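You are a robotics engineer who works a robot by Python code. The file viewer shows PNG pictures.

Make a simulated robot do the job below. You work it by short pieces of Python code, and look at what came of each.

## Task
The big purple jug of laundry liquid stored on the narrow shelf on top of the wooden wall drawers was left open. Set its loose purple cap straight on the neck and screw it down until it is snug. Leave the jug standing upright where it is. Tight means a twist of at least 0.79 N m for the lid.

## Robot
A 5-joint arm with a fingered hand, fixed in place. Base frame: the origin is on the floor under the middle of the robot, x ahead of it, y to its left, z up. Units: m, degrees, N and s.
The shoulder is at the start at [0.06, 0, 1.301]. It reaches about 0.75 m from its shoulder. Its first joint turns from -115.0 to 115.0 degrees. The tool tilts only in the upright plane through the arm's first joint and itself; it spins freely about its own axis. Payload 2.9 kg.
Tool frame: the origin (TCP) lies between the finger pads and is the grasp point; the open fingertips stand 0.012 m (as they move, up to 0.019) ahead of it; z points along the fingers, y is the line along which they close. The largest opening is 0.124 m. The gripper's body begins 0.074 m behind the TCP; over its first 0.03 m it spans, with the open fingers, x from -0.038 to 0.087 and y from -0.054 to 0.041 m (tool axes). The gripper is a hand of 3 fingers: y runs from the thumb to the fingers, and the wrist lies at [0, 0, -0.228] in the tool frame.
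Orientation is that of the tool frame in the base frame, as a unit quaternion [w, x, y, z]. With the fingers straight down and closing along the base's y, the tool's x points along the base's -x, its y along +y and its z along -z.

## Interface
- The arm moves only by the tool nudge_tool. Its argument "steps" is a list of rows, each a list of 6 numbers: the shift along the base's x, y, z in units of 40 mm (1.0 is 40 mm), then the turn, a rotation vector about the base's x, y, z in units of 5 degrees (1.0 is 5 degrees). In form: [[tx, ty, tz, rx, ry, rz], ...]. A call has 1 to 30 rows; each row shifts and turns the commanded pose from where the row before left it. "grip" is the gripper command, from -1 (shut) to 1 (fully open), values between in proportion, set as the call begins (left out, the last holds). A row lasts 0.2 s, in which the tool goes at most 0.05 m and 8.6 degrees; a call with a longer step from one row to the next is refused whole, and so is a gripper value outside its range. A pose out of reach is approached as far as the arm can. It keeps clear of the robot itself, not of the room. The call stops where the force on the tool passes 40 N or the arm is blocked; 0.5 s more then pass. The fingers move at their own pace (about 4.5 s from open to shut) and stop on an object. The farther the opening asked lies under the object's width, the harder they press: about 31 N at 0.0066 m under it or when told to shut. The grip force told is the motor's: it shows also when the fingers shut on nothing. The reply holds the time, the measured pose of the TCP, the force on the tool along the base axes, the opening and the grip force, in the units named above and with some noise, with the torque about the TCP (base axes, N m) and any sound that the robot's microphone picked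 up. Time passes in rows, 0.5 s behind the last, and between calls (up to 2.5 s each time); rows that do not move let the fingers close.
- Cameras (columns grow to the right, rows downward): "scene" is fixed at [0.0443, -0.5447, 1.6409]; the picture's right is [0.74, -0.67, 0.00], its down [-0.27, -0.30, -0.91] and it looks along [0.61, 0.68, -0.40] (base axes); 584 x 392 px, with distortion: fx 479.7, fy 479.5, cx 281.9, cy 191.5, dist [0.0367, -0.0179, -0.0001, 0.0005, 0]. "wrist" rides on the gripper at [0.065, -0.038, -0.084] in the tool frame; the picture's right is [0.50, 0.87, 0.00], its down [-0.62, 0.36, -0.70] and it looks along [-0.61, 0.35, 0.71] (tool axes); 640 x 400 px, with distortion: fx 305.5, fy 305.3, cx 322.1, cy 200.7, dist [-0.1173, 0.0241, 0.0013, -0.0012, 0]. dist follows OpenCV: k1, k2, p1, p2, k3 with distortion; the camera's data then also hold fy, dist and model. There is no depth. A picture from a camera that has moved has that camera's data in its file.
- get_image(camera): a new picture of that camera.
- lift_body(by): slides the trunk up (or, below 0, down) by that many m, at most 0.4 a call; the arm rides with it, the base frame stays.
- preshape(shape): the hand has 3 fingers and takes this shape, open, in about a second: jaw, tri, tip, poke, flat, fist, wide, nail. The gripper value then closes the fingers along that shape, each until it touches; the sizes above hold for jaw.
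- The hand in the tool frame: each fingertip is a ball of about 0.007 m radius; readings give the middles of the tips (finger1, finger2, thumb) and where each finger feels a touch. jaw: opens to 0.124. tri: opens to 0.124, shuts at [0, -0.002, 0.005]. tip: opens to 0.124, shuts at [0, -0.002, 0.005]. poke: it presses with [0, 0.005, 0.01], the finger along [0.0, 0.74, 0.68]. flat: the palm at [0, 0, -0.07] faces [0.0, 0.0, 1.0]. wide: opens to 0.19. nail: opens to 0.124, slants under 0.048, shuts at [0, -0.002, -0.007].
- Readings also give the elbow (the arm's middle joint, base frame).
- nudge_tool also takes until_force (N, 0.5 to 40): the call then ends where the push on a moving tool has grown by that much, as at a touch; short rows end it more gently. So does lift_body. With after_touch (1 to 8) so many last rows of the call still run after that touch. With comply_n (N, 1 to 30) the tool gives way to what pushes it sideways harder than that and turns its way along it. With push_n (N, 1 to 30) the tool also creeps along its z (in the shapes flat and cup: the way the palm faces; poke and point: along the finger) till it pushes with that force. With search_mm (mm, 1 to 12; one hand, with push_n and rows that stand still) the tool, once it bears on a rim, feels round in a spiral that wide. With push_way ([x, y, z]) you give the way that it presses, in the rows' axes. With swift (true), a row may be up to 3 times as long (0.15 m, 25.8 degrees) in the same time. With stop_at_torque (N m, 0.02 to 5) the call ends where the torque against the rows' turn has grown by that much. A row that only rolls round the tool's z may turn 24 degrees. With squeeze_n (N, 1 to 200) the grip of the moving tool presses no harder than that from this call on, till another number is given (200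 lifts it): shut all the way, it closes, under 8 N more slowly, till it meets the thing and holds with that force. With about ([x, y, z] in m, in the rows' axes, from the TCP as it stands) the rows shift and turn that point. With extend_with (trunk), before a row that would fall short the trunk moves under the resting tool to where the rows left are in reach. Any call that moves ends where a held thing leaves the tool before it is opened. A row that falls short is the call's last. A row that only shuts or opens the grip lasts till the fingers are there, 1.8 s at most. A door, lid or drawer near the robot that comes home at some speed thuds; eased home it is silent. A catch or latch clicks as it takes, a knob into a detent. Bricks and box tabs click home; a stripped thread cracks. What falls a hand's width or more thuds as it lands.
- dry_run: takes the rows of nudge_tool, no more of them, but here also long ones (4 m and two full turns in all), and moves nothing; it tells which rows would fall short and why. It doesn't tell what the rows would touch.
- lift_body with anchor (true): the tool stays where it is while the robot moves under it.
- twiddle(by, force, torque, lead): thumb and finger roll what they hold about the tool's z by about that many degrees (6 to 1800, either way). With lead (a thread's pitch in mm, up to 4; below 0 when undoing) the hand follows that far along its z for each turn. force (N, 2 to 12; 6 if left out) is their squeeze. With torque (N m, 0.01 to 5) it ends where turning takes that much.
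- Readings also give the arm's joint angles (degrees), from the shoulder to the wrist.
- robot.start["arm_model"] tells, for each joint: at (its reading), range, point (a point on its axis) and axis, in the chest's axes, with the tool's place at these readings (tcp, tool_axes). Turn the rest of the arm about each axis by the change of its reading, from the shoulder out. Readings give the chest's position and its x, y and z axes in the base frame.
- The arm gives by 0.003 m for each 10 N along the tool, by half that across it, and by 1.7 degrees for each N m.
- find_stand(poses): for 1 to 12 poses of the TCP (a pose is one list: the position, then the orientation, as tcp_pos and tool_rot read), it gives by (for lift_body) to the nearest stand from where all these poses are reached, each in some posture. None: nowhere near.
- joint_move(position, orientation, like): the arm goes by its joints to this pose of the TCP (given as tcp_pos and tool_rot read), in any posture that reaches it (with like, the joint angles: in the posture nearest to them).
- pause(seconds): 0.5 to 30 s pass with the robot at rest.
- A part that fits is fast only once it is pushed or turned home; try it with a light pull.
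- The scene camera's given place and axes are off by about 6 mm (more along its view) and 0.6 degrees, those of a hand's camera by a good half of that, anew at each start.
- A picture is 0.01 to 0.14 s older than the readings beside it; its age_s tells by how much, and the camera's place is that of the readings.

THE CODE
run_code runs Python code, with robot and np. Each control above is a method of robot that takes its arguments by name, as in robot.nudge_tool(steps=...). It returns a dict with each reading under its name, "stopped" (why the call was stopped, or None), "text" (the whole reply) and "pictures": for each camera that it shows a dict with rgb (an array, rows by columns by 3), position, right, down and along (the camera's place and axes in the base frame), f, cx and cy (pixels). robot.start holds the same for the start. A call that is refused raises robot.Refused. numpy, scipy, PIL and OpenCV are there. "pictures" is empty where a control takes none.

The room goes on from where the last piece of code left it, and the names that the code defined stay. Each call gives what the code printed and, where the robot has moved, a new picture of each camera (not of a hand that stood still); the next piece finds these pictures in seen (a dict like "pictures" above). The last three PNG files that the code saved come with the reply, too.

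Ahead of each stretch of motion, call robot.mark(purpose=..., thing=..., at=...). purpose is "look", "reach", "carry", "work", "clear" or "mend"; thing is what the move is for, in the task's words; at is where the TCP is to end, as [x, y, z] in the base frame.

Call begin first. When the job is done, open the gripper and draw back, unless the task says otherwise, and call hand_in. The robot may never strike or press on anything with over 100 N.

Request:
begin()

```text
The code runs in /workdir/runs/start0.
t: 0.0
tcp_pos: [0.3179, -0.0016, 1.4876]
tool_rot: [0.002, 0.001, 1.0, -0.001]
contact_force: [0.4, -0.1, 0.8]
moment: [0.0, 0.01, -0.04]
opening: 0.1237
gripper_force: 0.0
shape: jaw
fingertips: [[0.0588, 0.0341, 0.0051], [-0.0595, 0.0337, 0.0044], [-0.0007, -0.068, 0.0056]]
joint angles: [0.6, 6.6, 0.0, 58.0, 0.0, 115.2, -90.6]
elbow: [0.1272, 0.0, 1.5918]
trunk travel left (down, up): [-0.842, 0.148]
chest position: [0.0007, 0.0019, 1.3009]
chest axes: [[1.0, -0.0002, 0.0], [0.0002, 1.0, -0.0011], [0.0, 0.0011, 1.0]]
at 0 s; pictures: scene, wrist
```

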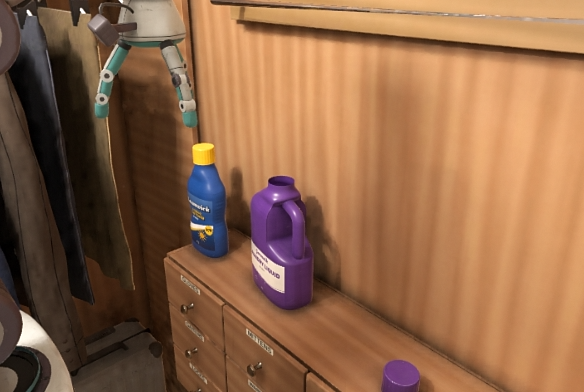

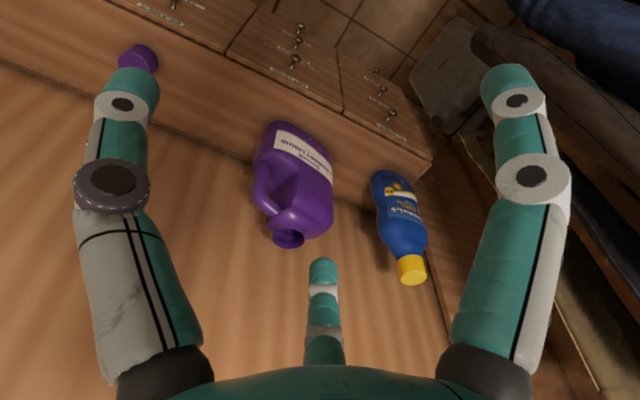

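```python
import numpy as np, cv2
from PIL import Image
s=robot.start
for k,v in s.items():
    if k not in('pictures',): print(k, v)
for c,p in s['pictures'].items():
    print(c,{k:v for k,v in p.items() if k!='rgb'})
    Image.fromarray(p['rgb']).resize((p['rgb'].shape[1]*2,p['rgb'].shape[0]*2),Image.LANCZOS).save(f'{c}0.png')
```

```text
stopped None
text t: 0.0
tcp_pos: [0.3179, -0.0016, 1.4876]
tool_rot: [0.002, 0.001, 1.0, -0.001]
contact_force: [0.4, -0.1, 0.8]
moment: [0.0, 0.01, -0.04]
opening: 0.1237
gripper_force: 0.0
shape: jaw
fingertips: [[0.0588, 0.0341, 0.0051], [-0.0595, 0.0337, 0.0044], [-0.0007, -0.068, 0.0056]]
joint angles: [0.6, 6.6, 0.0, 58.0, 0.0, 115.2, -90.6]
elbow: [0.1272, 0.0, 1.5918]
trunk travel left (down, up): [-0.842, 0.148]
chest position: [0.0007, 0.0019, 1.3009]
chest axes: [[1.0, -0.0002, 0.0], [0.0002, 1.0, -0.0011], [0.0, 0.0011, 1.0]]
t 0.0
tcp_pos [0.3179, -0.0016, 1.4876]
tool_rot [0.002, 0.001, 1.0, -0.001]
contact_force [0.4, -0.1, 0.8]
moment [0.0, 0.01, -0.04]
opening 0.1237
gripper_force 0.0
shape jaw
fingertips [[0.0588, 0.0341, 0.0051], [-0.0595, 0.0337, 0.0044], [-0.0007, -0.068, 0.0056]]
joint angles [0.6, 6.6, 0.0, 58.0, 0.0, 115.2, -90.6]
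elbow [0.1272, 0.0, 1.5918]
trunk travel left (down, up) [-0.842, 0.148]
chest position [0.0007, 0.0019, 1.3009]
chest axes [[1.0, -0.0002, 0.0], [0.0002, 1.0, -0.0011], [0.0, 0.0011, 1.0]]
arm_model {'at': [0.6, 6.63, 0.0, 58.02, 0.0, 115.16, -90.59], 'range': [[-112.0, 112.0], [-18.0, 155.0], [0.0, 0.0], [2.0, 147.0], [0.0, 0.0], [-115.0, 115.0], [-172.0, 172.0]], 'point': [[0.06, -0.0013, -0.0999], [0.06, -0.0014, 0.0001], [0.0702, -0.0016, 0.0877], [0.1267, -0.0024, 0.2881], [0.178, -0.003, 0.3489], [0.317, -0.0046, 0.4148], [0.3172, -0.0045, 0.3448]], 'axis': [[0.0, 0.0011, -1.0], [0.0104, 0.9999, 0.0011], [0.0, 0.0, 0.0], [0.0104, 0.9999, 0.0011], [0.0, 0.0, 0.0], [0.0104, 0.9999, 0.0011], [0.0033, 0.0011, -1.0]], 'slides': [False, False, False, False, False, False, False], 'tcp': [0.3177, -0.0043, 0.1866], 'tool_axes': [[-1.0, 0.0002, -0.0033], [0.0002, 1.0, 0.0011], [0.0033, 0.0011, -1.0]]}
scene {'position': array([ 0.0443, -0.5447,  1.6409]), 'right': array([ 0.7448, -0.6673,  0.    ]), 'down': array([-0.2698, -0.3011, -0.9146]), 'along': array([ 0.6103,  0.6812, -0.4044]), 'f': 479.7, 'cx': 281.9, 'cy': 191.5, 'fy': 479.5, 'dist': array([ 0.0367, -0.0179, -0.0001,  0.0005,  0.    ]), 'model': 'radial', 'age_s': 0.036}
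wrist {'position': array([ 0.2522, -0.0397,  1.5709]), 'right': array([-4.990e-01,  8.666e-01, -5.000e-04]), 'down': array([0.6167, 0.3555, 0.7024]), 'along': array([ 0.6088,  0.3501, -0.7118]), 'f': 305.5, 'cx': 322.1, 'cy': 200.7, 'fy': 305.3, 'dist': array([-0.1173,  0.0241,  0.0013, -0.0012,  0.    ]), 'model': 'radial', 'age_s': 0.018}
at 0 s; pictures: scene0.png, wrist0.png
```

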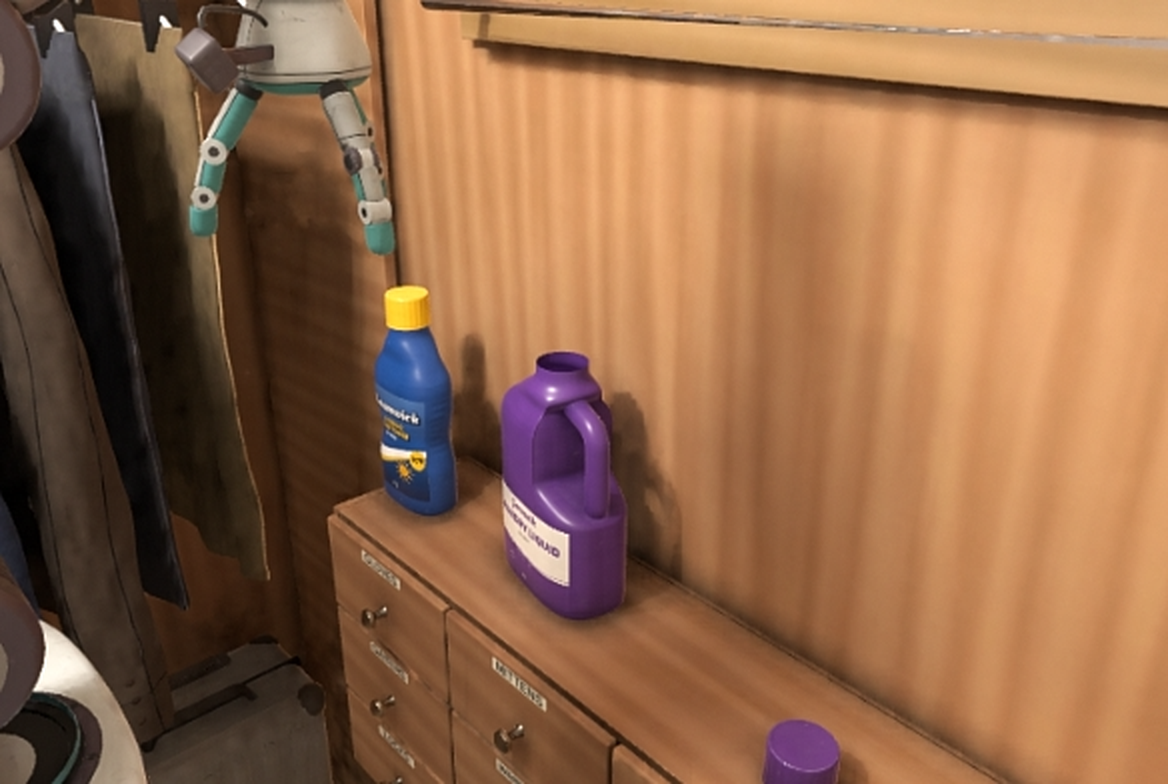

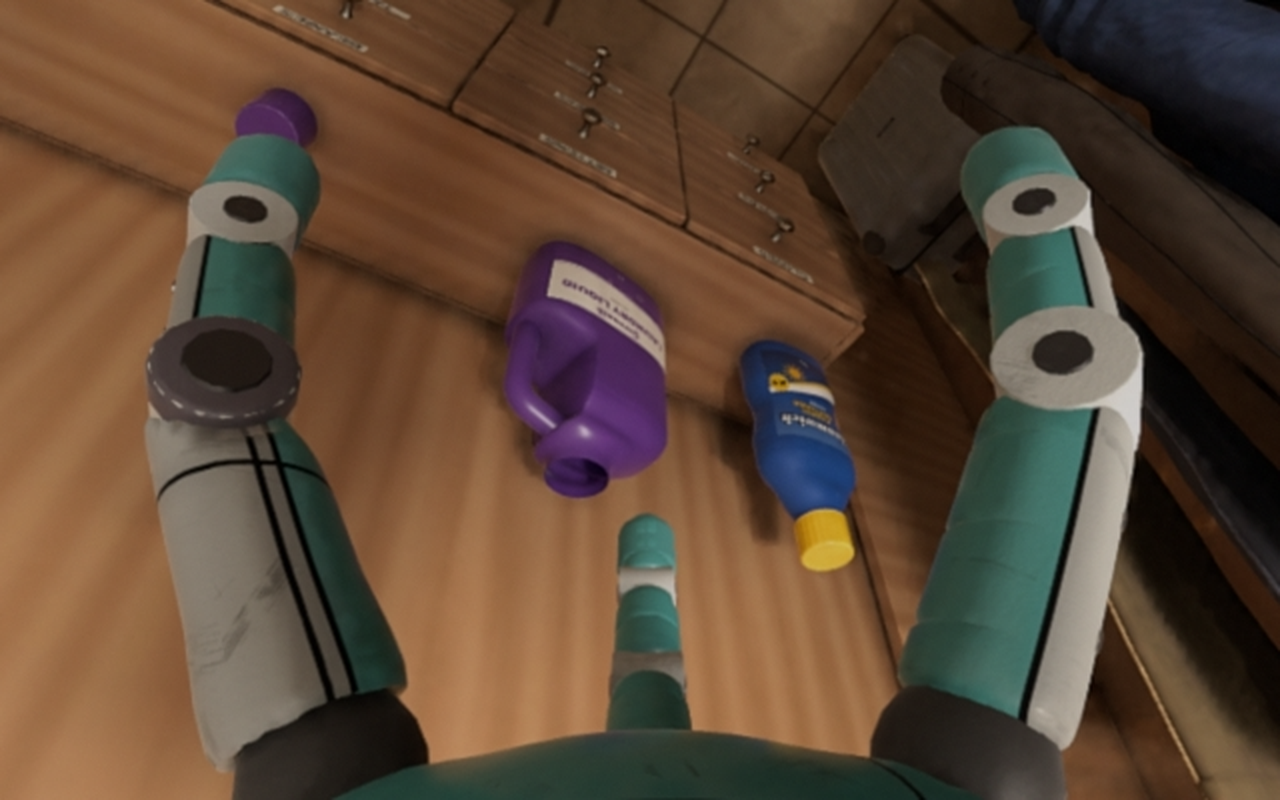

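```python
from scipy.spatial.transform import Rotation as Rot
from scipy.optimize import least_squares
def K(p): return np.array([[p['f'],0,p['cx']],[0,p.get('fy',p['f']),p['cy']],[0,0,1.]])
def Rm(p):
    M=np.array([p['right'],p['down'],p['along']],float)
    u,_,vt=np.linalg.svd(M); return u@vt
def ray(p,uv):
    x=cv2.undistortPointsIter(np.array([[uv]],float),K(p),np.array(p['dist'],float),None,None,(3,100,1e-9))[0,0]
    d=Rm(p).T@np.array([x[0],x[1],1]); return np.array(p['position'],float),d/np.linalg.norm(d)
def proj(p,X):
    X=np.atleast_2d(np.array(X,float)); Xc=(X-p['position'])@Rm(p).T
    return cv2.projectPoints(Xc,np.zeros(3),np.zeros(3),K(p),np.array(p['dist'],float))[0][:,0]
def tri(*rs):
    A=np.zeros((3,3));b=np.zeros(3)
    for o,d in rs:
        M=np.eye(3)-np.outer(d,d);A+=M;b+=M@o
    X=np.linalg.solve(A,b)
    return X,[np.linalg.norm(np.cross(X-o,d)) for o,d in rs]
def onz(p,uv,z):
    o,d=ray(p,uv);return o+d*(z-o[2])/d[2]
def avg(cam,n=6):
    ps=[robot.get_image(camera=cam)['pictures'][cam] for _ in range(n)]
    p=dict(ps[-1]);p['rgb']=np.mean([q['rgb'].astype(float) for q in ps],0).round().astype(np.uint8)
    for k in('position','right','down','along'): p[k]=np.mean([q[k] for q in ps],0)
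    return p
def crop(p,box,sc,name,pts=None,gain=1.0,grid=10):
    x0,y0,x1,y1=box
    im=np.clip(p['rgb'][y0:y1,x0:x1].astype(float)*gain,0,255).astype(np.uint8)
    im=cv2.resize(im,None,fx=sc,fy=sc,interpolation=cv2.INTER_CUBIC)
    for x in range(-(-x0//grid)*grid,x1,grid):
        X=int((x-x0+.5)*sc);cv2.line(im,(X,0),(X,8),(255,255,255),1);cv2.putText(im,str(x),(X-12,20),0,.38,(255,255,255),1)
    for y in range(-(-y0//grid)*grid,y1,grid):
        Y=int((y-y0+.5)*sc);cv2.line(im,(0,Y),(8,Y),(255,255,255),1);cv2.putText(im,str(y),(10,Y+4),0,.38,(255,255,255),1)
    if pts is not None:
        for u,v in pts:
            cv2.circle(im,(int(round((u-x0+.5)*sc-.5)),int(round((v-y0+.5)*sc-.5))),1,(0,255,0),-1)
    if name: Image.fromarray(im).save(name)
    return im
S0=avg('scene');W0=avg('wrist')
a=crop(S0,(250,160,320,220),10,None);b=crop(W0,(255,205,325,265),10,None,gain=1.5)
Image.fromarray(np.hstack([a,b])).save('a.png')
a=crop(S0,(365,332,435,392),10,None);b=crop(W0,(105,30,175,90),10,None,gain=1.5)
Image.fromarray(np.hstack([a,b])).save('b.png')
for n,u,v in[('neck',(281.3,180.5),(288,238.5)),('yellow',(203,146.5),(413,277)),('cap',(401,371),(133,63)),('corner',(164,257),(432,161)),('knob',(185,308),(391,113)),('knob2',(251,370),(295,58))]:
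    print(n,tri(ray(S0,u),ray(W0,v)))
```

```text
neck (array([0.61433376, 0.10146469, 1.27644056]), [np.float64(0.008398184012077422), np.float64(0.008398184012077241)])
yellow (array([0.57761416, 0.32131666, 1.30003261]), [np.float64(0.009539130793290222), np.float64(0.009539130793290194)])
cap (array([ 0.56771133, -0.23345244,  1.06777832]), [np.float64(0.008063120934509197), np.float64(0.008063120934509444)])
corner (array([0.48267586, 0.36694379, 1.04163707]), [np.float64(0.004518252092103731), np.float64(0.004518252092103569)])
knob (array([0.46131171, 0.24911122, 0.97279782]), [np.float64(0.004603662453047288), np.float64(0.004603662453047322)])
knob2 (array([0.46440405, 0.01751756, 0.95918077]), [np.float64(0.0038705502229650396), np.float64(0.003870550222965149)])
at 0 s; pictures: a.png, b.png
```

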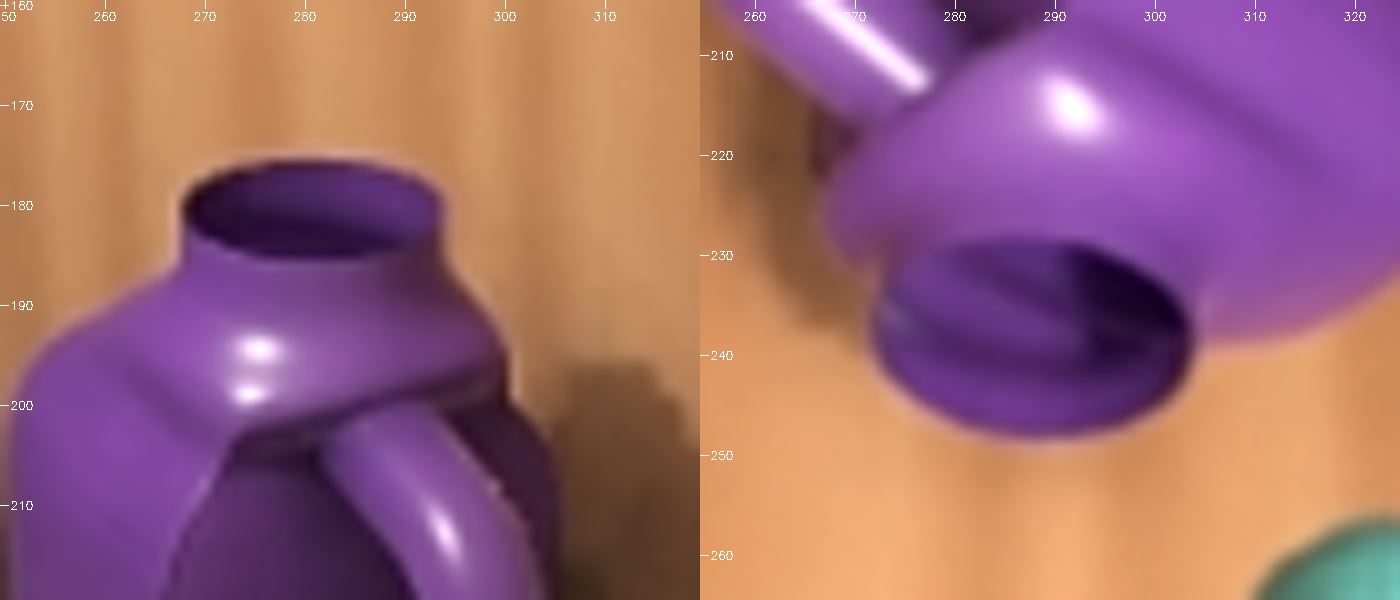

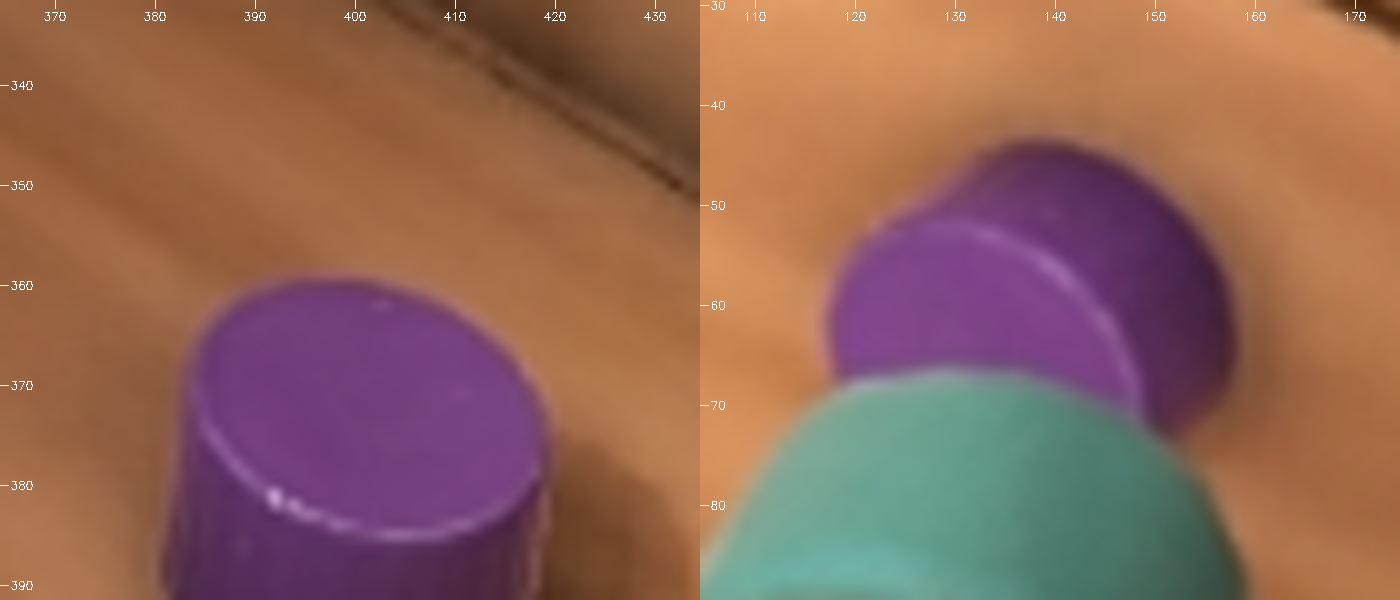

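```python
def Rq(q): return Rot.from_quat([q[1],q[2],q[3],q[0]])
def qR(R):
    q=R.as_quat();return [q[3],q[0],q[1],q[2]]
tips=np.array(s['tcp_pos'])+Rq(s['tool_rot']).apply(s['fingertips'])
print(tips,proj(S0,tips),proj(W0,tips))
crop(S0,(80,0,240,180),6,'a.png',pts=proj(S0,tips))
crop(S0,(150,220,330,392),6,'b.png',gain=1.3)
crop(W0,(210,0,450,200),5,'c.png',gain=2)
for z in (1.03,1.04):
    print('back edge S',[onz(S0,u,z).round(3) for u in[(403,332),(435,351),(330,287)]])
    print('back edge W',[onz(W0,u,z).round(3) for u in[(0,61),(200,142),(350,202)]])
    print('front edge W',[onz(W0,u,z).round(3) for u in[(108,0),(226,55),(343,113)]])
for u in [(232,20),(584,53),(212,3),(584,22)]:
    o,d=ray(S0,u)
    print(u,[(o+d*(x-o[0])/d[0]).round(3) for x in(.55,.6,.66)])
```

```text
[[ 0.25918931  0.03260701  1.48219667]
 [ 0.37748453  0.03197229  1.4833709 ]
 [ 0.31848611 -0.06961235  1.48213858]] [[ 97.43906237 120.495084  ]
 [182.32739347 104.45069098]
 [184.25461284 129.32106315]] [[505.76496828 100.73859894]
 [321.41172531 277.17892692]
 [138.81759715 101.28526989]]
back edge S [array([ 0.699, -0.157,  1.03 ]), array([ 0.699, -0.224,  1.03 ]), array([0.702, 0.033, 1.03 ])]
back edge W [array([ 0.695, -0.482,  1.03 ]), array([ 0.692, -0.087,  1.03 ]), array([0.684, 0.289, 1.03 ])]
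front edge W [array([ 0.492, -0.298,  1.03 ]), array([ 0.49 , -0.096,  1.03 ]), array([0.485, 0.142, 1.03 ])]
back edge S [array([ 0.688, -0.163,  1.04 ]), array([ 0.688, -0.23 ,  1.04 ]), array([0.691, 0.024, 1.04 ])]
back edge W [array([ 0.687, -0.474,  1.04 ]), array([ 0.684, -0.086,  1.04 ]), array([0.676, 0.283, 1.04 ])]
front edge W [array([ 0.488, -0.293,  1.04 ]), array([ 0.485, -0.095,  1.04 ]), array([0.481, 0.138, 1.04 ])]
(232, 20) [array([0.55 , 0.145, 1.578]), array([0.6  , 0.213, 1.571]), array([0.66 , 0.294, 1.564])]
(584, 53) [array([ 0.55 , -0.39 ,  1.578]), array([ 0.6  , -0.374,  1.571]), array([ 0.66 , -0.356,  1.564])]
(212, 3) [array([0.55 , 0.2  , 1.602]), array([0.6  , 0.274, 1.598]), array([0.66 , 0.363, 1.593])]
(584, 22) [array([ 0.55 , -0.383,  1.604]), array([ 0.6  , -0.367,  1.6  ]), array([ 0.66 , -0.348,  1.596])]
at 0 s; pictures: a.png, b.png, c.png
```

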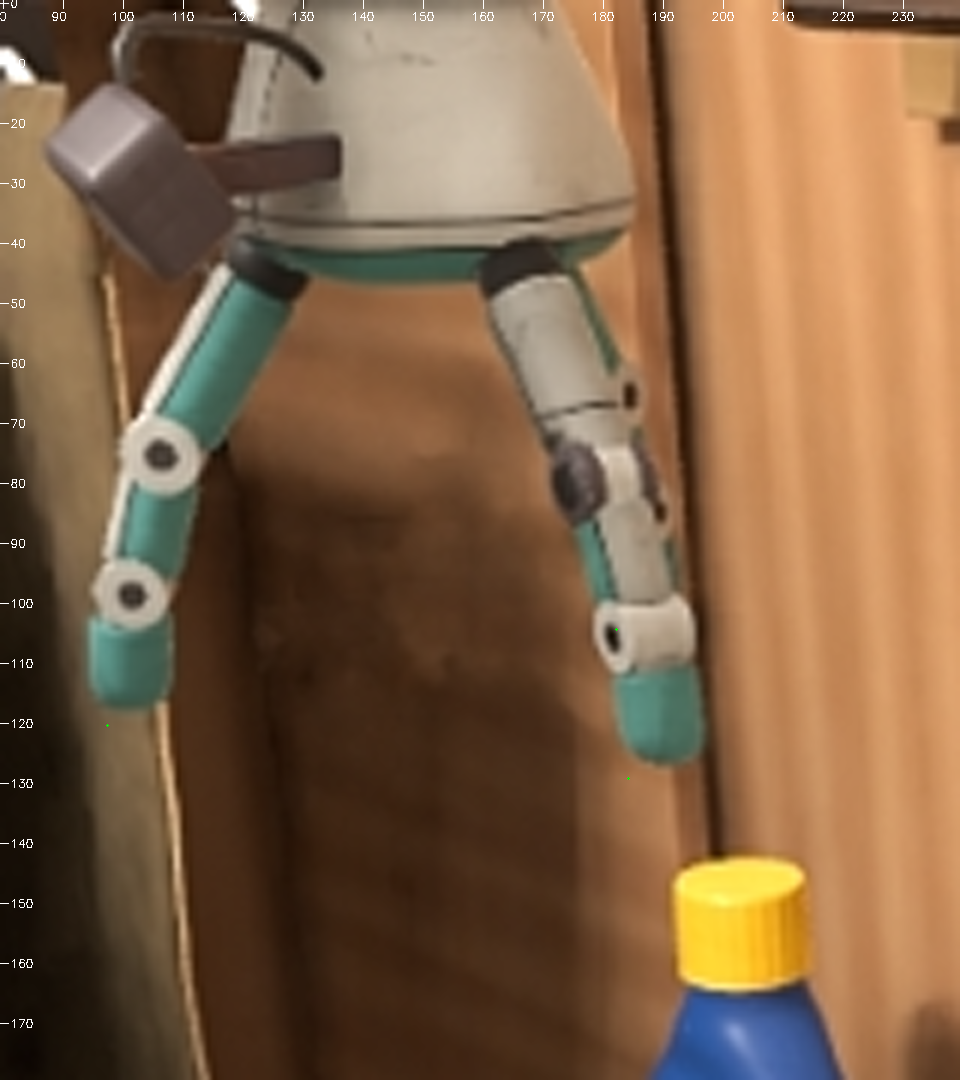

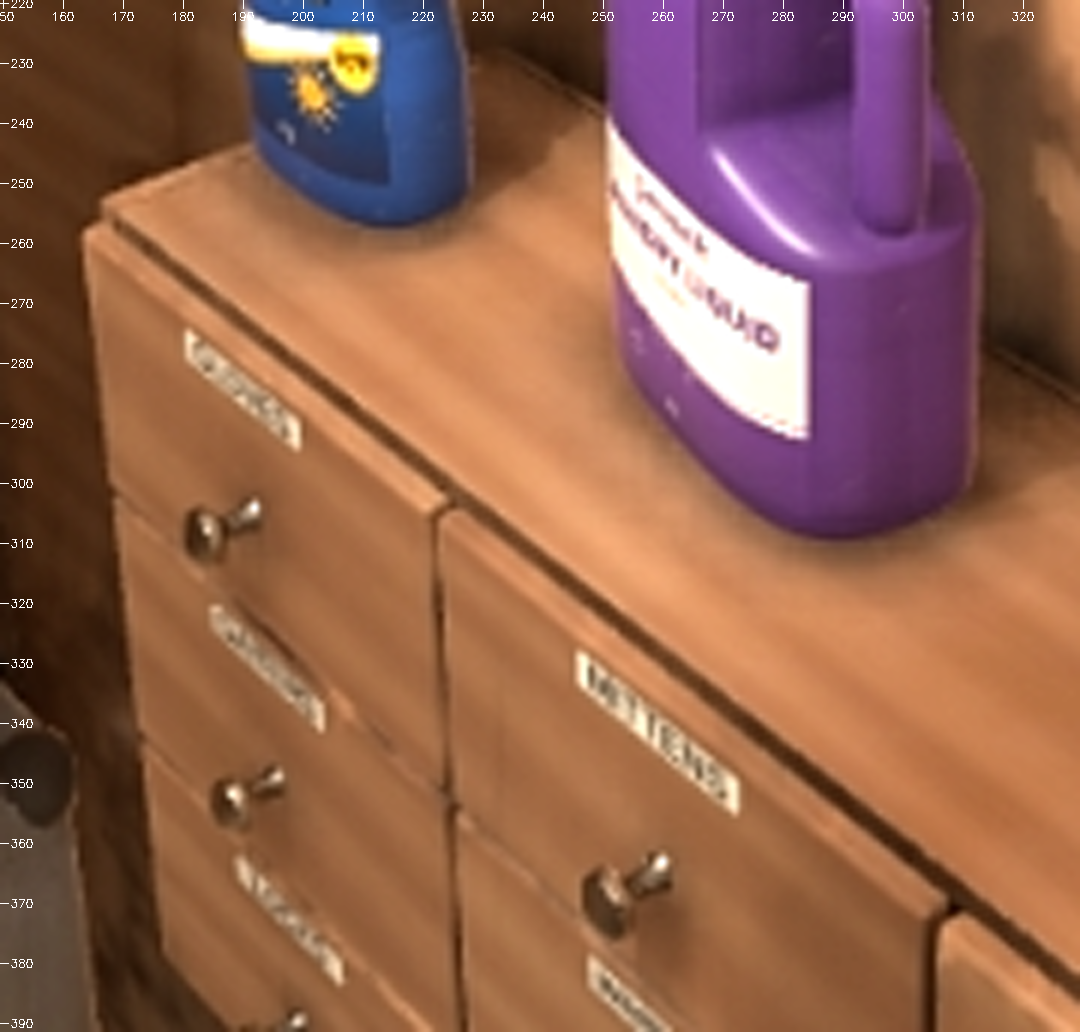

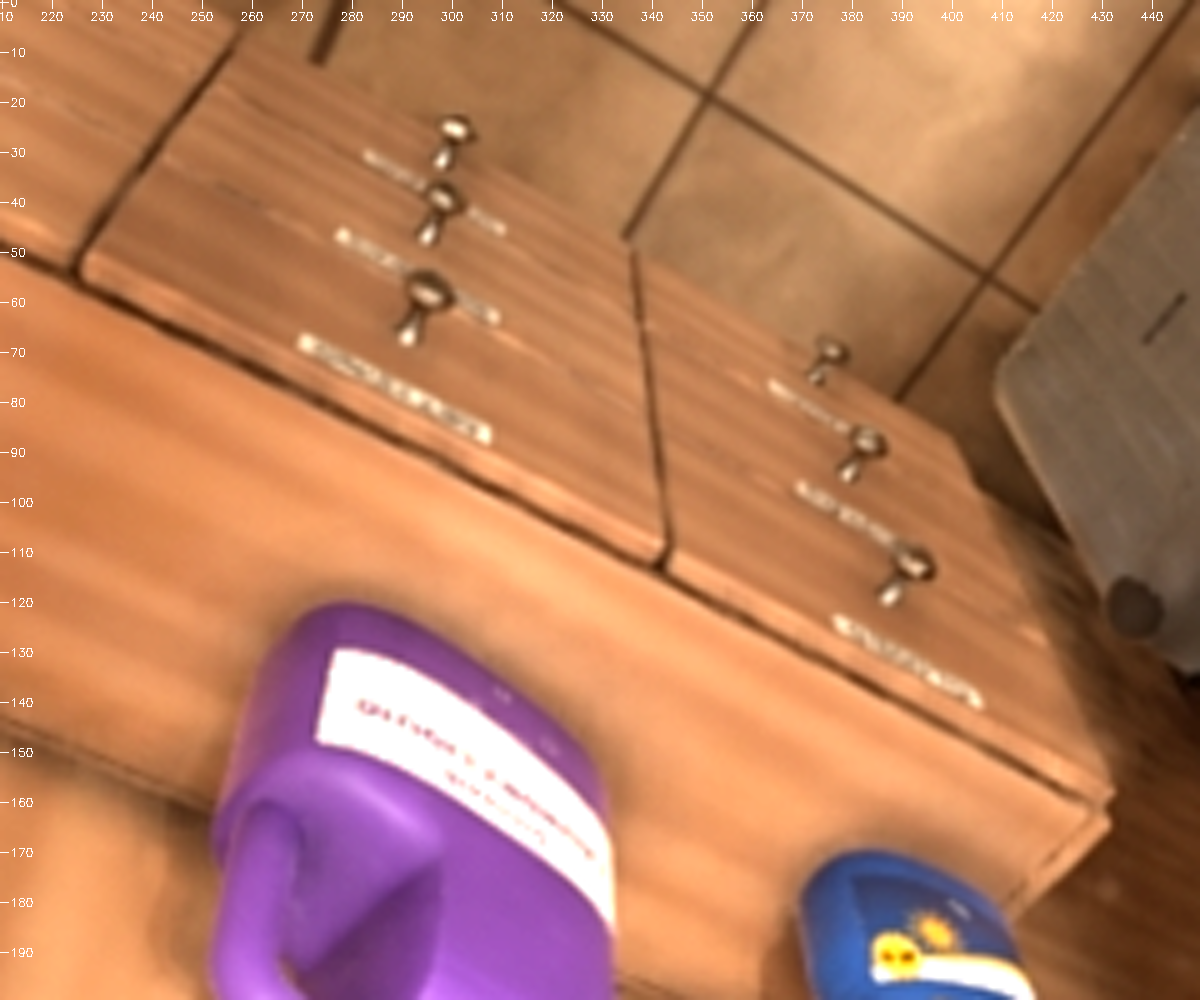

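```python
F={'neck':((280.8,180.4),(287.7,238.2)),'yellow':((202.8,146.2),(412.7,276.7)),'cap':((401.2,372.3),(132.7,65.3)),
'lt':((284.2,266.6),(272.8,147.8)),'lb':((284.2,292.3),(276.5,129.5)),'k1':((183.7,308.2),(392.3,112.3)),'k2':((187.8,352.6),(382.8,88.2)),
'k3':((250.7,369.8),(295.4,57.8)),'mit':((259.2,341.6),(288.7,77.4)),'glo':((190,284.4),(391.3,131.8)),'sun':((201.8,235.2),(396.7,185.8)),
'spf':((208.3,230),(388.9,190.6)),'dc':((163.3,257.6),(432.5,157.8)),'sp1':((261.5,287),(310,138.6)),'sp2':((255.7,276),(319.5,148.5))}
def corr(p,c):
    q=dict(p);R=Rm(p);q['position']=np.array(p['position'])+R.T@c[:3]
    R2=Rot.from_rotvec(c[3:6]).as_matrix().T@R
    q['right'],q['down'],q['along']=R2;return q
names=list(F)
X0=np.array([tri(ray(S0,F[n][0]),ray(W0,F[n][1]))[0] for n in names])
def res(x,wt=1):
    S=corr(S0,x[:6]);W=corr(W0,x[6:12]);X=x[12:].reshape(-1,3)
    r=[(proj(S,X)-[F[n][0] for n in names]).ravel()/.4,(proj(W,X)-[F[n][1] for n in names]).ravel()/.4,
       x[:3]/[.004,.004,.007],x[3:6]/np.radians(.45),x[6:9]/.0025,x[9:12]/np.radians(.25),
       wt*(proj(S,tips[[0,2]])-[(101.3,111.8),(189.6,120.5)]).ravel()/[1,2,1,2]]
    d=dict(zip(names,X))
    r.append(np.array([d['k1'][2]-d['k3'][2],d['mit'][2]-d['glo'][2],d['k1'][0]-d['k2'][0],d['k1'][1]-d['k2'][1]])/.0005)
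    return np.concatenate(r)
for wt in(0,1):
    o=least_squares(res,np.r_[np.zeros(12),X0.ravel()],args=(wt,),x_scale=.01)
    print(o.cost,o.x[:3].round(4),np.degrees(o.x[3:6]).round(2),o.x[6:9].round(4),np.degrees(o.x[9:12]).round(2))
    sd=np.sqrt(np.diag(np.linalg.inv(o.jac.T@o.jac)))[12:].reshape(-1,3)
    for n,X,e in zip(names,o.x[12:].reshape(-1,3),sd):print(n,X.round(4),e.round(4),np.hypot(X[0]-.06,X[1]).round(3))
cS,cW=o.x[:6],o.x[6:12]
crop(S0,(190,0,400,80),6,'a.png');crop(S0,(384,0,584,80),6,'b.png')
```

```text
8.430307453997614 [-0.002   0.0057  0.0031] [-0.48 -0.32 -0.48] [-0.0006  0.0021 -0.001 ] [0.05 0.05 0.14]
neck [0.613  0.1043 1.2685] [0.0063 0.0044 0.0053] 0.563
yellow [0.5894 0.3444 1.2809] [0.0081 0.0097 0.0065] 0.632
cap [ 0.5712 -0.234   1.0569] [0.0054 0.0036 0.0075] 0.562
lt [0.5668 0.0403 1.1214] [0.0055 0.0039 0.0068] 0.508
lb [0.5663 0.0398 1.0616] [0.0056 0.0041 0.0076] 0.508
k1 [0.4659 0.2693 0.9398] [0.0051 0.007  0.0094] 0.487
k2 [0.466  0.2692 0.8094] [0.0051 0.007  0.0115] 0.487
k3 [0.4662 0.0221 0.9397] [0.0047 0.0041 0.0094] 0.407
mit [0.4884 0.0227 0.9947] [0.0048 0.004  0.0085] 0.429
glo [0.4867 0.2706 0.9946] [0.0051 0.0067 0.0085] 0.505
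sun [0.5613 0.33   1.0681] [0.0066 0.0084 0.0088] 0.6
spf [0.5677 0.309  1.0888] [0.0066 0.0079 0.0084] 0.594
dc [0.4872 0.3914 1.0074] [0.0058 0.0093 0.0096] 0.579
sp1 [0.5689 0.114  1.0332] [0.0059 0.0049 0.0083] 0.521
sp2 [0.5733 0.139  1.0458] [0.006  0.0052 0.0082] 0.532
8.879693875389915 [-0.0031  0.0044  0.0054] [-0.45 -0.32 -0.47] [-0.0006  0.0026 -0.0014] [0.02 0.07 0.16]
neck [0.6112 0.1037 1.2711] [0.0051 0.0043 0.0043] 0.561
yellow [0.5877 0.3424 1.2836] [0.0066 0.0092 0.0055] 0.629
cap [ 0.5698 -0.2327  1.0602] [0.0048 0.0031 0.0065] 0.56
lt [0.5654 0.0402 1.1247] [0.0047 0.0038 0.0057] 0.507
lb [0.5649 0.0397 1.0652] [0.0048 0.0039 0.0065] 0.506
k1 [0.4651 0.2682 0.944 ] [0.0043 0.0066 0.0082] 0.486
k2 [0.4652 0.268  0.8144] [0.0044 0.0066 0.0101] 0.486
k3 [0.4654 0.0221 0.9439] [0.0041 0.0039 0.0081] 0.406
mit [0.4874 0.0227 0.9986] [0.0041 0.0038 0.0073] 0.428
glo [0.4858 0.2694 0.9986] [0.0043 0.0064 0.0073] 0.504
sun [0.5599 0.3283 1.0718] [0.0057 0.008  0.0077] 0.598
spf [0.5663 0.3073 1.0925] [0.0056 0.0076 0.0073] 0.592
dc [0.4862 0.3894 1.0115] [0.0049 0.0089 0.0085] 0.577
sp1 [0.5675 0.1135 1.037 ] [0.0051 0.0047 0.0071] 0.52
sp2 [0.5718 0.1384 1.0495] [0.0051 0.005  0.007 ] 0.53
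at 0 s; pictures: a.png, b.png
```

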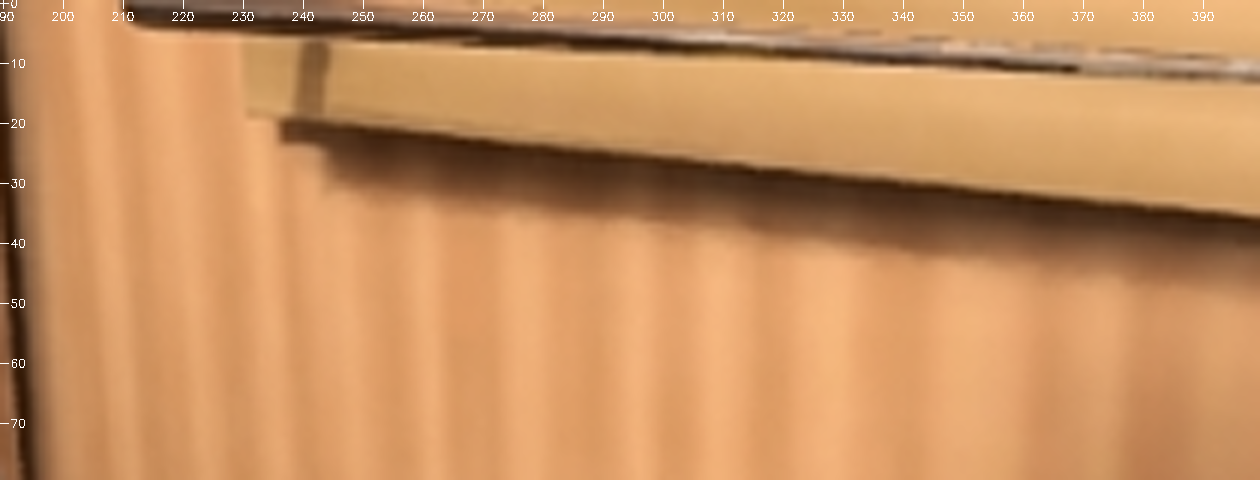

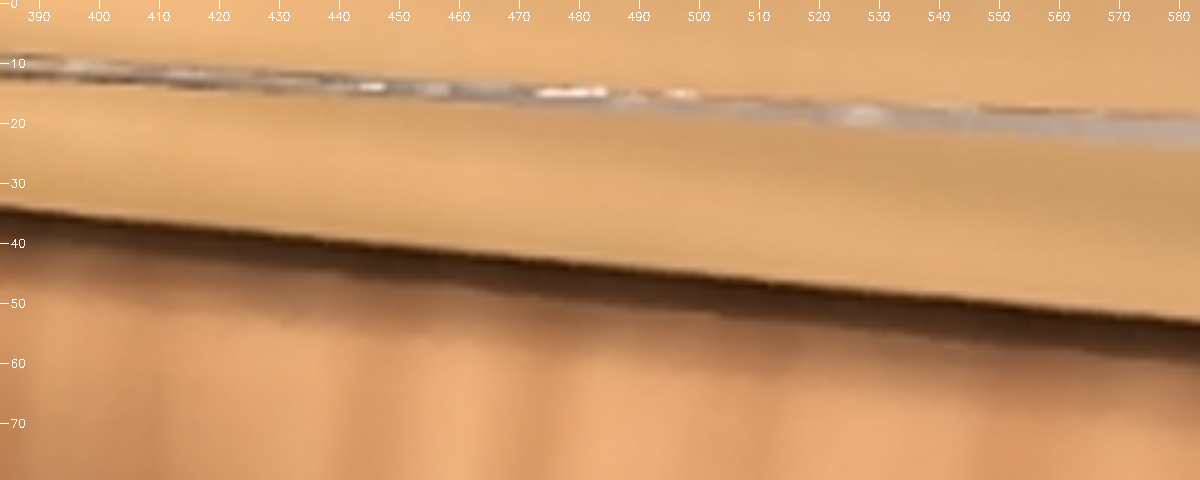

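```python
R0=Rq([0,0,1,0])
def ori(P,tilt,psi):
    az=np.arctan2(P[1],P[0]-.06)
    ax=np.array([np.sin(az),-np.cos(az),0])
    return Rot.from_rotvec(ax*np.radians(tilt))*Rot.from_rotvec([0,0,np.radians(psi)])*R0
for P in([.611,.104,1.285],[.57,-.233,1.045],[.58,.1,1.285],[.56,.1,1.285]):
    for t in(0,5,8,10,12,15,20):
        R=ori(P,t,0)
        r=robot.find_stand(poses=[list(P)+qR(R)])
        print(P,t,R.apply([0,0,1]).round(2),r['text'])
P=np.array([.611,.104,1.285])
print(robot.dry_run(steps=[list((P-s['tcp_pos'])/.04)+[0,0,0]])['text'])
P=np.array([.57,-.233,1.045])
print(robot.dry_run(steps=[list((P-s['tcp_pos'])/.04)+[0,0,0]])['text'])
```

```text
[0.611, 0.104, 1.285] 0 [ 0.  0. -1.] by: None
[0.611, 0.104, 1.285] 5 [ 0.09  0.02 -1.  ] by: None
[0.611, 0.104, 1.285] 8 [ 0.14  0.03 -0.99] by: None
[0.611, 0.104, 1.285] 10 [ 0.17  0.03 -0.98] by: None
[0.611, 0.104, 1.285] 12 [ 0.2   0.04 -0.98] by: None
[0.611, 0.104, 1.285] 15 [ 0.25  0.05 -0.97] by: None
[0.611, 0.104, 1.285] 20 [ 0.34  0.06 -0.94] by: 0.1
[0.57, -0.233, 1.045] 0 [ 0.  0. -1.] by: None
[0.57, -0.233, 1.045] 5 [ 0.08 -0.04 -1.  ] by: None
[0.57, -0.233, 1.045] 8 [ 0.13 -0.06 -0.99] by: None
[0.57, -0.233, 1.045] 10 [ 0.16 -0.07 -0.98] by: None
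[0.57, -0.233, 1.045] 12 [ 0.19 -0.09 -0.98] by: None
[0.57, -0.233, 1.045] 15 [ 0.24 -0.11 -0.97] by: None
[0.57, -0.233, 1.045] 20 [ 0.31 -0.14 -0.94] by: 0.0
[0.58, 0.1, 1.285] 0 [ 0.  0. -1.] by: None
[0.58, 0.1, 1.285] 5 [ 0.09  0.02 -1.  ] by: None
[0.58, 0.1, 1.285] 8 [ 0.14  0.03 -0.99] by: None
[0.58, 0.1, 1.285] 10 [ 0.17  0.03 -0.98] by: None
[0.58, 0.1, 1.285] 12 [ 0.2   0.04 -0.98] by: 0.1
[0.58, 0.1, 1.285] 15 [ 0.25  0.05 -0.97] by: 0.1
[0.58, 0.1, 1.285] 20 [ 0.34  0.06 -0.94] by: 0.1
[0.56, 0.1, 1.285] 0 [ 0.  0. -1.] by: None
[0.56, 0.1, 1.285] 5 [ 0.09  0.02 -1.  ] by: None
[0.56, 0.1, 1.285] 8 [ 0.14  0.03 -0.99] by: 0.1
[0.56, 0.1, 1.285] 10 [ 0.17  0.03 -0.98] by: 0.1
[0.56, 0.1, 1.285] 12 [ 0.2   0.04 -0.98] by: 0.1
[0.56, 0.1, 1.285] 15 [ 0.25  0.05 -0.97] by: 0.1
[0.56, 0.1, 1.285] 20 [ 0.34  0.07 -0.94] by: 0.1
would fall short: row 1 (row 1: joint 4 at its end (1 is at the shoulder); short by 0.149 m and 0.0 degrees; no clear posture reaches the last pose from here; with extend_with the robot looks for a place from which the rows are in reach)
fingertips at the last pose, as now bent (base frame): [[0.552, 0.137, 1.28], [0.67, 0.137, 1.28], [0.611, 0.034, 1.28]]
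would fall short: row 1 (row 1: the arm is stretched; short by 0.059 m and 0.0 degrees; no clear posture reaches the last pose from here; with extend_with the robot looks for a place from which the rows are in reach)
fingertips at the last pose, as now bent (base frame): [[0.511, -0.2, 1.04], [0.629, -0.2, 1.04], [0.57, -0.303, 1.04]]
at 0 s; pictures: scene, wrist
```

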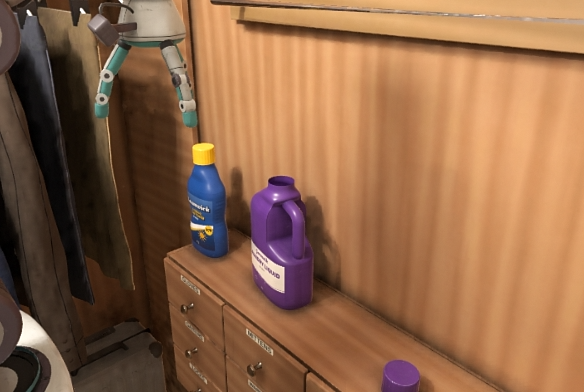

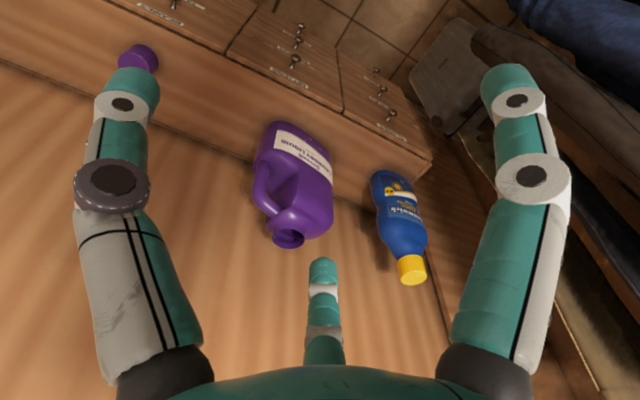

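```python
last=s
def rowto(P0,Ra,P,R): return list((np.array(P)-P0)/.04)+list(np.degrees((R*Ra.inv()).as_rotvec())/5)
def dry(P,R):
    return robot.dry_run(steps=[rowto(np.array(last['tcp_pos']),Rq(last['tool_rot']),P,R)])['text'].split('\n')[0]
for P in([.611,.104,1.14],[.57,-.233,1.045]):
    for t in(0,8,10,12,14,16,18,20):
        print(P,t,dry(P,ori(P,t,0)))
for x in(.54,.55,.56,.57,.58,.59):
    P=[x,0,1.14];print(P,dry(P,ori(P,0,0)))
    P=[x,0,1.075];print(P,dry(P,ori(P,0,0)))
```

```text
[0.611, 0.104, 1.14] 0 would fall short: row 1 (row 1: the arm is stretched; short by 0.075 m and 0.0 degrees; no clear posture reaches the last pose from here; with extend_with the robot looks for a place from which the rows are in reach)
[0.611, 0.104, 1.14] 8 would fall short: row 1 (row 1: the arm is stretched; short by 0.014 m and 0.0 degrees; no clear posture reaches the last pose from here; with extend_with the robot looks for a place from which the rows are in reach)
[0.611, 0.104, 1.14] 10 every row is in reach
[0.611, 0.104, 1.14] 12 every row is in reach
[0.611, 0.104, 1.14] 14 every row is in reach
[0.611, 0.104, 1.14] 16 every row is in reach
[0.611, 0.104, 1.14] 18 every row is in reach
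[0.611, 0.104, 1.14] 20 every row is in reach
[0.57, -0.233, 1.045] 0 would fall short: row 1 (row 1: the arm is stretched; short by 0.06 m and 0.0 degrees; no clear posture reaches the last pose from here; with extend_with the robot looks for a place from which the rows are in reach)
[0.57, -0.233, 1.045] 8 would fall short: row 1 (row 1: the arm is stretched; short by 0.008 m and 0.0 degrees; no clear posture reaches the last pose from here; with extend_with the robot looks for a place from which the rows are in reach)
[0.57, -0.233, 1.045] 10 every row is in reach
[0.57, -0.233, 1.045] 12 every row is in reach
[0.57, -0.233, 1.045] 14 every row is in reach
[0.57, -0.233, 1.045] 16 every row is in reach
[0.57, -0.233, 1.045] 18 every row is in reach
[0.57, -0.233, 1.045] 20 every row is in reach
[0.54, 0, 1.14] every row is in reach
[0.54, 0, 1.075] every row is in reach
[0.55, 0, 1.14] every row is in reach
[0.55, 0, 1.075] every row is in reach
[0.56, 0, 1.14] every row is in reach
[0.56, 0, 1.075] every row is in reach
[0.57, 0, 1.14] every row is in reach
[0.57, 0, 1.075] every row is in reach
[0.58, 0, 1.14] every row is in reach
[0.58, 0, 1.075] every row is in reach
[0.59, 0, 1.14] would fall short: row 1 (row 1: the arm is stretched; short by 0.018 m and 0.0 degrees; no clear posture reaches the last pose from here; it does with the tool turned by [0.0, -15.0, 0.0] degrees about the base axes; with extend_with the robot looks for a place from which the rows are in reach)
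[0.59, 0, 1.075] would fall short: row 1 (row 1: the arm is stretched; short by 0.008 m and 0.0 degrees; no clear posture reaches the last pose from here; it does with the tool turned by [0.0, -15.0, 0.0] degrees about the base axes; with extend_with the robot looks for a place from which the rows are in reach)
at 0 s; pictures: scene, wrist
```

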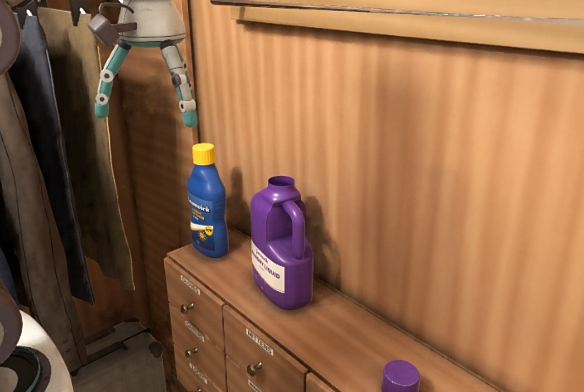

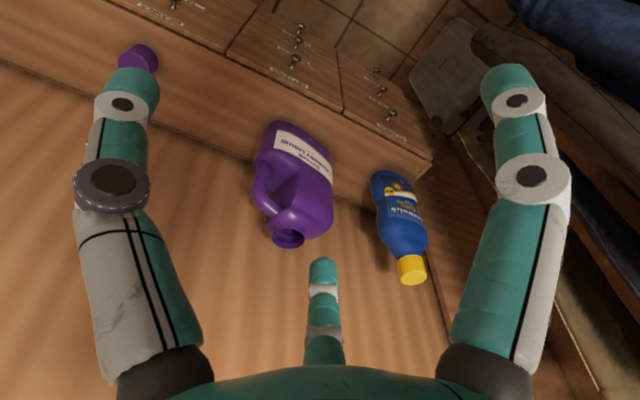

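```python
Sc=corr(S0,cS);Wc=corr(W0,cW)
def onx(p,uv,x):
    o,d=ray(p,uv);return o+d*(x-o[0])/d[0]
for z in (1.015,1.022):
    print('back edge S',[onz(Sc,u,z).round(3) for u in[(403,332),(435,351),(330,287)]])
    print('back edge W',[onz(Wc,u,z).round(3) for u in[(0,61),(210,144),(250,161),(350,202)]])
    print('front edge W',[onz(Wc,u,z).round(3) for u in[(226,57),(342,114.5)]],'S',[onz(Sc,u,z).round(3) for u in[(225,301.5),(308,369)]])
XW=.70
for obj,sh in[((.611,.104,1.271),(310,196)),((.588,.342,1.284),(236,168))]:
    q=onx(Sc,sh,XW);print(q,(q-obj)/(q-obj)[0])
for sh in[(236,23),(244,31)]:
    q=onx(Sc,sh,XW)
    for x in(.55,.6,.65,.67,.68,.69):
        c=onx(Sc,(230.5,19),x);print(sh,x,c.round(3),((q-c)/(q-c)[0]).round(2))
def circ(c,r,n=60):
    a=np.linspace(0,2*np.pi,n,endpoint=False);return np.array(c)+r*np.c_[np.cos(a),np.sin(a),0*a]
C=np.array([.5698,-.2327,1.0602])
pts=np.vstack([circ(C,.028),circ(C-[0,0,.04],.029)])
a=crop(S0,(365,332,435,392),10,None,pts=proj(Sc,pts));b=crop(W0,(105,30,175,90),10,None,gain=1.5,pts=proj(Wc,pts))
Image.fromarray(np.hstack([a,b])).save('b.png')
def path_rows(P0,Ra,wps):
    rows=[]
    for P,t,psi in wps:
        R=ori(P,t,psi);rows.append(rowto(P0,Ra,P,R));P0=np.array(P);Ra=R
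    return rows
P0=np.array(s['tcp_pos']);P1=np.array([.555,-.226,1.135]);Pm=np.array([.50,-.19,1.33])
us=np.linspace(0,1,19)[1:]
wps=[((1-u)**2*P0+2*u*(1-u)*Pm+u*u*P1,11*min(1,u*1.5),45*u) for u in us]
rows=path_rows(P0,Rq(s['tool_rot']),wps)
print(np.round(rows,2));print(robot.dry_run(steps=rows)['text'])
```

```text
back edge S [array([ 0.699, -0.15 ,  1.015]), array([ 0.701, -0.218,  1.015]), array([0.699, 0.04 , 1.015])]
back edge W [array([ 0.708, -0.495,  1.015]), array([ 0.7  , -0.066,  1.015]), array([0.701, 0.029, 1.015]), array([0.699, 0.301, 1.015])]
front edge W [array([ 0.501, -0.095,  1.015]), array([0.497, 0.148, 1.015])] S [array([0.497, 0.148, 1.015]), array([ 0.497, -0.099,  1.015])]
back edge S [array([ 0.692, -0.154,  1.022]), array([ 0.693, -0.221,  1.022]), array([0.692, 0.033, 1.022])]
back edge W [array([ 0.702, -0.489,  1.022]), array([ 0.695, -0.066,  1.022]), array([0.696, 0.028, 1.022]), array([0.693, 0.296, 1.022])]
front edge W [array([ 0.498, -0.095,  1.022]), array([0.494, 0.146, 1.022])] S [array([0.492, 0.14 , 1.022]), array([ 0.492, -0.104,  1.022])]
[0.7        0.11081034 1.20825338] [ 1.          0.07652064 -0.70501825]
[0.7        0.37470333 1.19303529] [ 1.          0.29199404 -0.81218489]
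(236, 23) 0.55 [0.55  0.165 1.565] [ 1.    1.26 -0.18]
(236, 23) 0.6 [0.6   0.235 1.558] [ 1.    1.2  -0.21]
(236, 23) 0.65 [0.65  0.304 1.551] [ 1.    1.   -0.28]
(236, 23) 0.67 [0.67  0.332 1.548] [ 1.    0.73 -0.37]
(236, 23) 0.68 [0.68  0.346 1.547] [ 1.    0.4  -0.48]
(236, 23) 0.69 [0.69  0.36  1.545] [ 1.   -0.59 -0.82]
(244, 31) 0.55 [0.55  0.165 1.565] [ 1.    1.08 -0.28]
(244, 31) 0.6 [0.6   0.235 1.558] [ 1.    0.92 -0.35]
(244, 31) 0.65 [0.65  0.304 1.551] [ 1.    0.44 -0.56]
(244, 31) 0.67 [0.67  0.332 1.548] [ 1.   -0.2  -0.84]
(244, 31) 0.68 [0.68  0.346 1.547] [ 1.   -0.99 -1.19]
(244, 31) 0.69 [0.69  0.36  1.545] [ 1.   -3.38 -2.24]
[[ 0.5  -0.51 -0.44  0.   -0.14  0.52]
 [ 0.48 -0.49 -0.45 -0.05 -0.18  0.5 ]
 [ 0.46 -0.46 -0.45 -0.07 -0.17  0.5 ]
 [ 0.44 -0.44 -0.46 -0.09 -0.17  0.5 ]
 [ 0.42 -0.42 -0.46 -0.11 -0.16  0.5 ]
 [ 0.4  -0.39 -0.47 -0.12 -0.16  0.5 ]
 [ 0.38 -0.37 -0.48 -0.13 -0.15  0.5 ]
 [ 0.36 -0.35 -0.48 -0.14 -0.14  0.49]
 [ 0.34 -0.32 -0.49 -0.15 -0.14  0.49]
 [ 0.32 -0.3  -0.49 -0.16 -0.14  0.49]
 [ 0.3  -0.28 -0.5  -0.17 -0.13  0.49]
 [ 0.28 -0.25 -0.5  -0.18 -0.13  0.49]
 [ 0.26 -0.23 -0.51 -0.11  0.04  0.49]
 [ 0.24 -0.21 -0.52 -0.1   0.04  0.49]
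 [ 0.22 -0.18 -0.52 -0.1   0.04  0.49]
 [ 0.2  -0.16 -0.53 -0.1   0.04  0.49]
 [ 0.18 -0.14 -0.53 -0.09  0.04  0.49]
 [ 0.16 -0.11 -0.54 -0.09  0.04  0.49]]
every row is in reach
fingertips at the last pose, as now bent (base frame): [[0.491, -0.246, 1.12], [0.573, -0.162, 1.128], [0.603, -0.276, 1.142]]
at 0 s; pictures: scene, wrist, b.png
```

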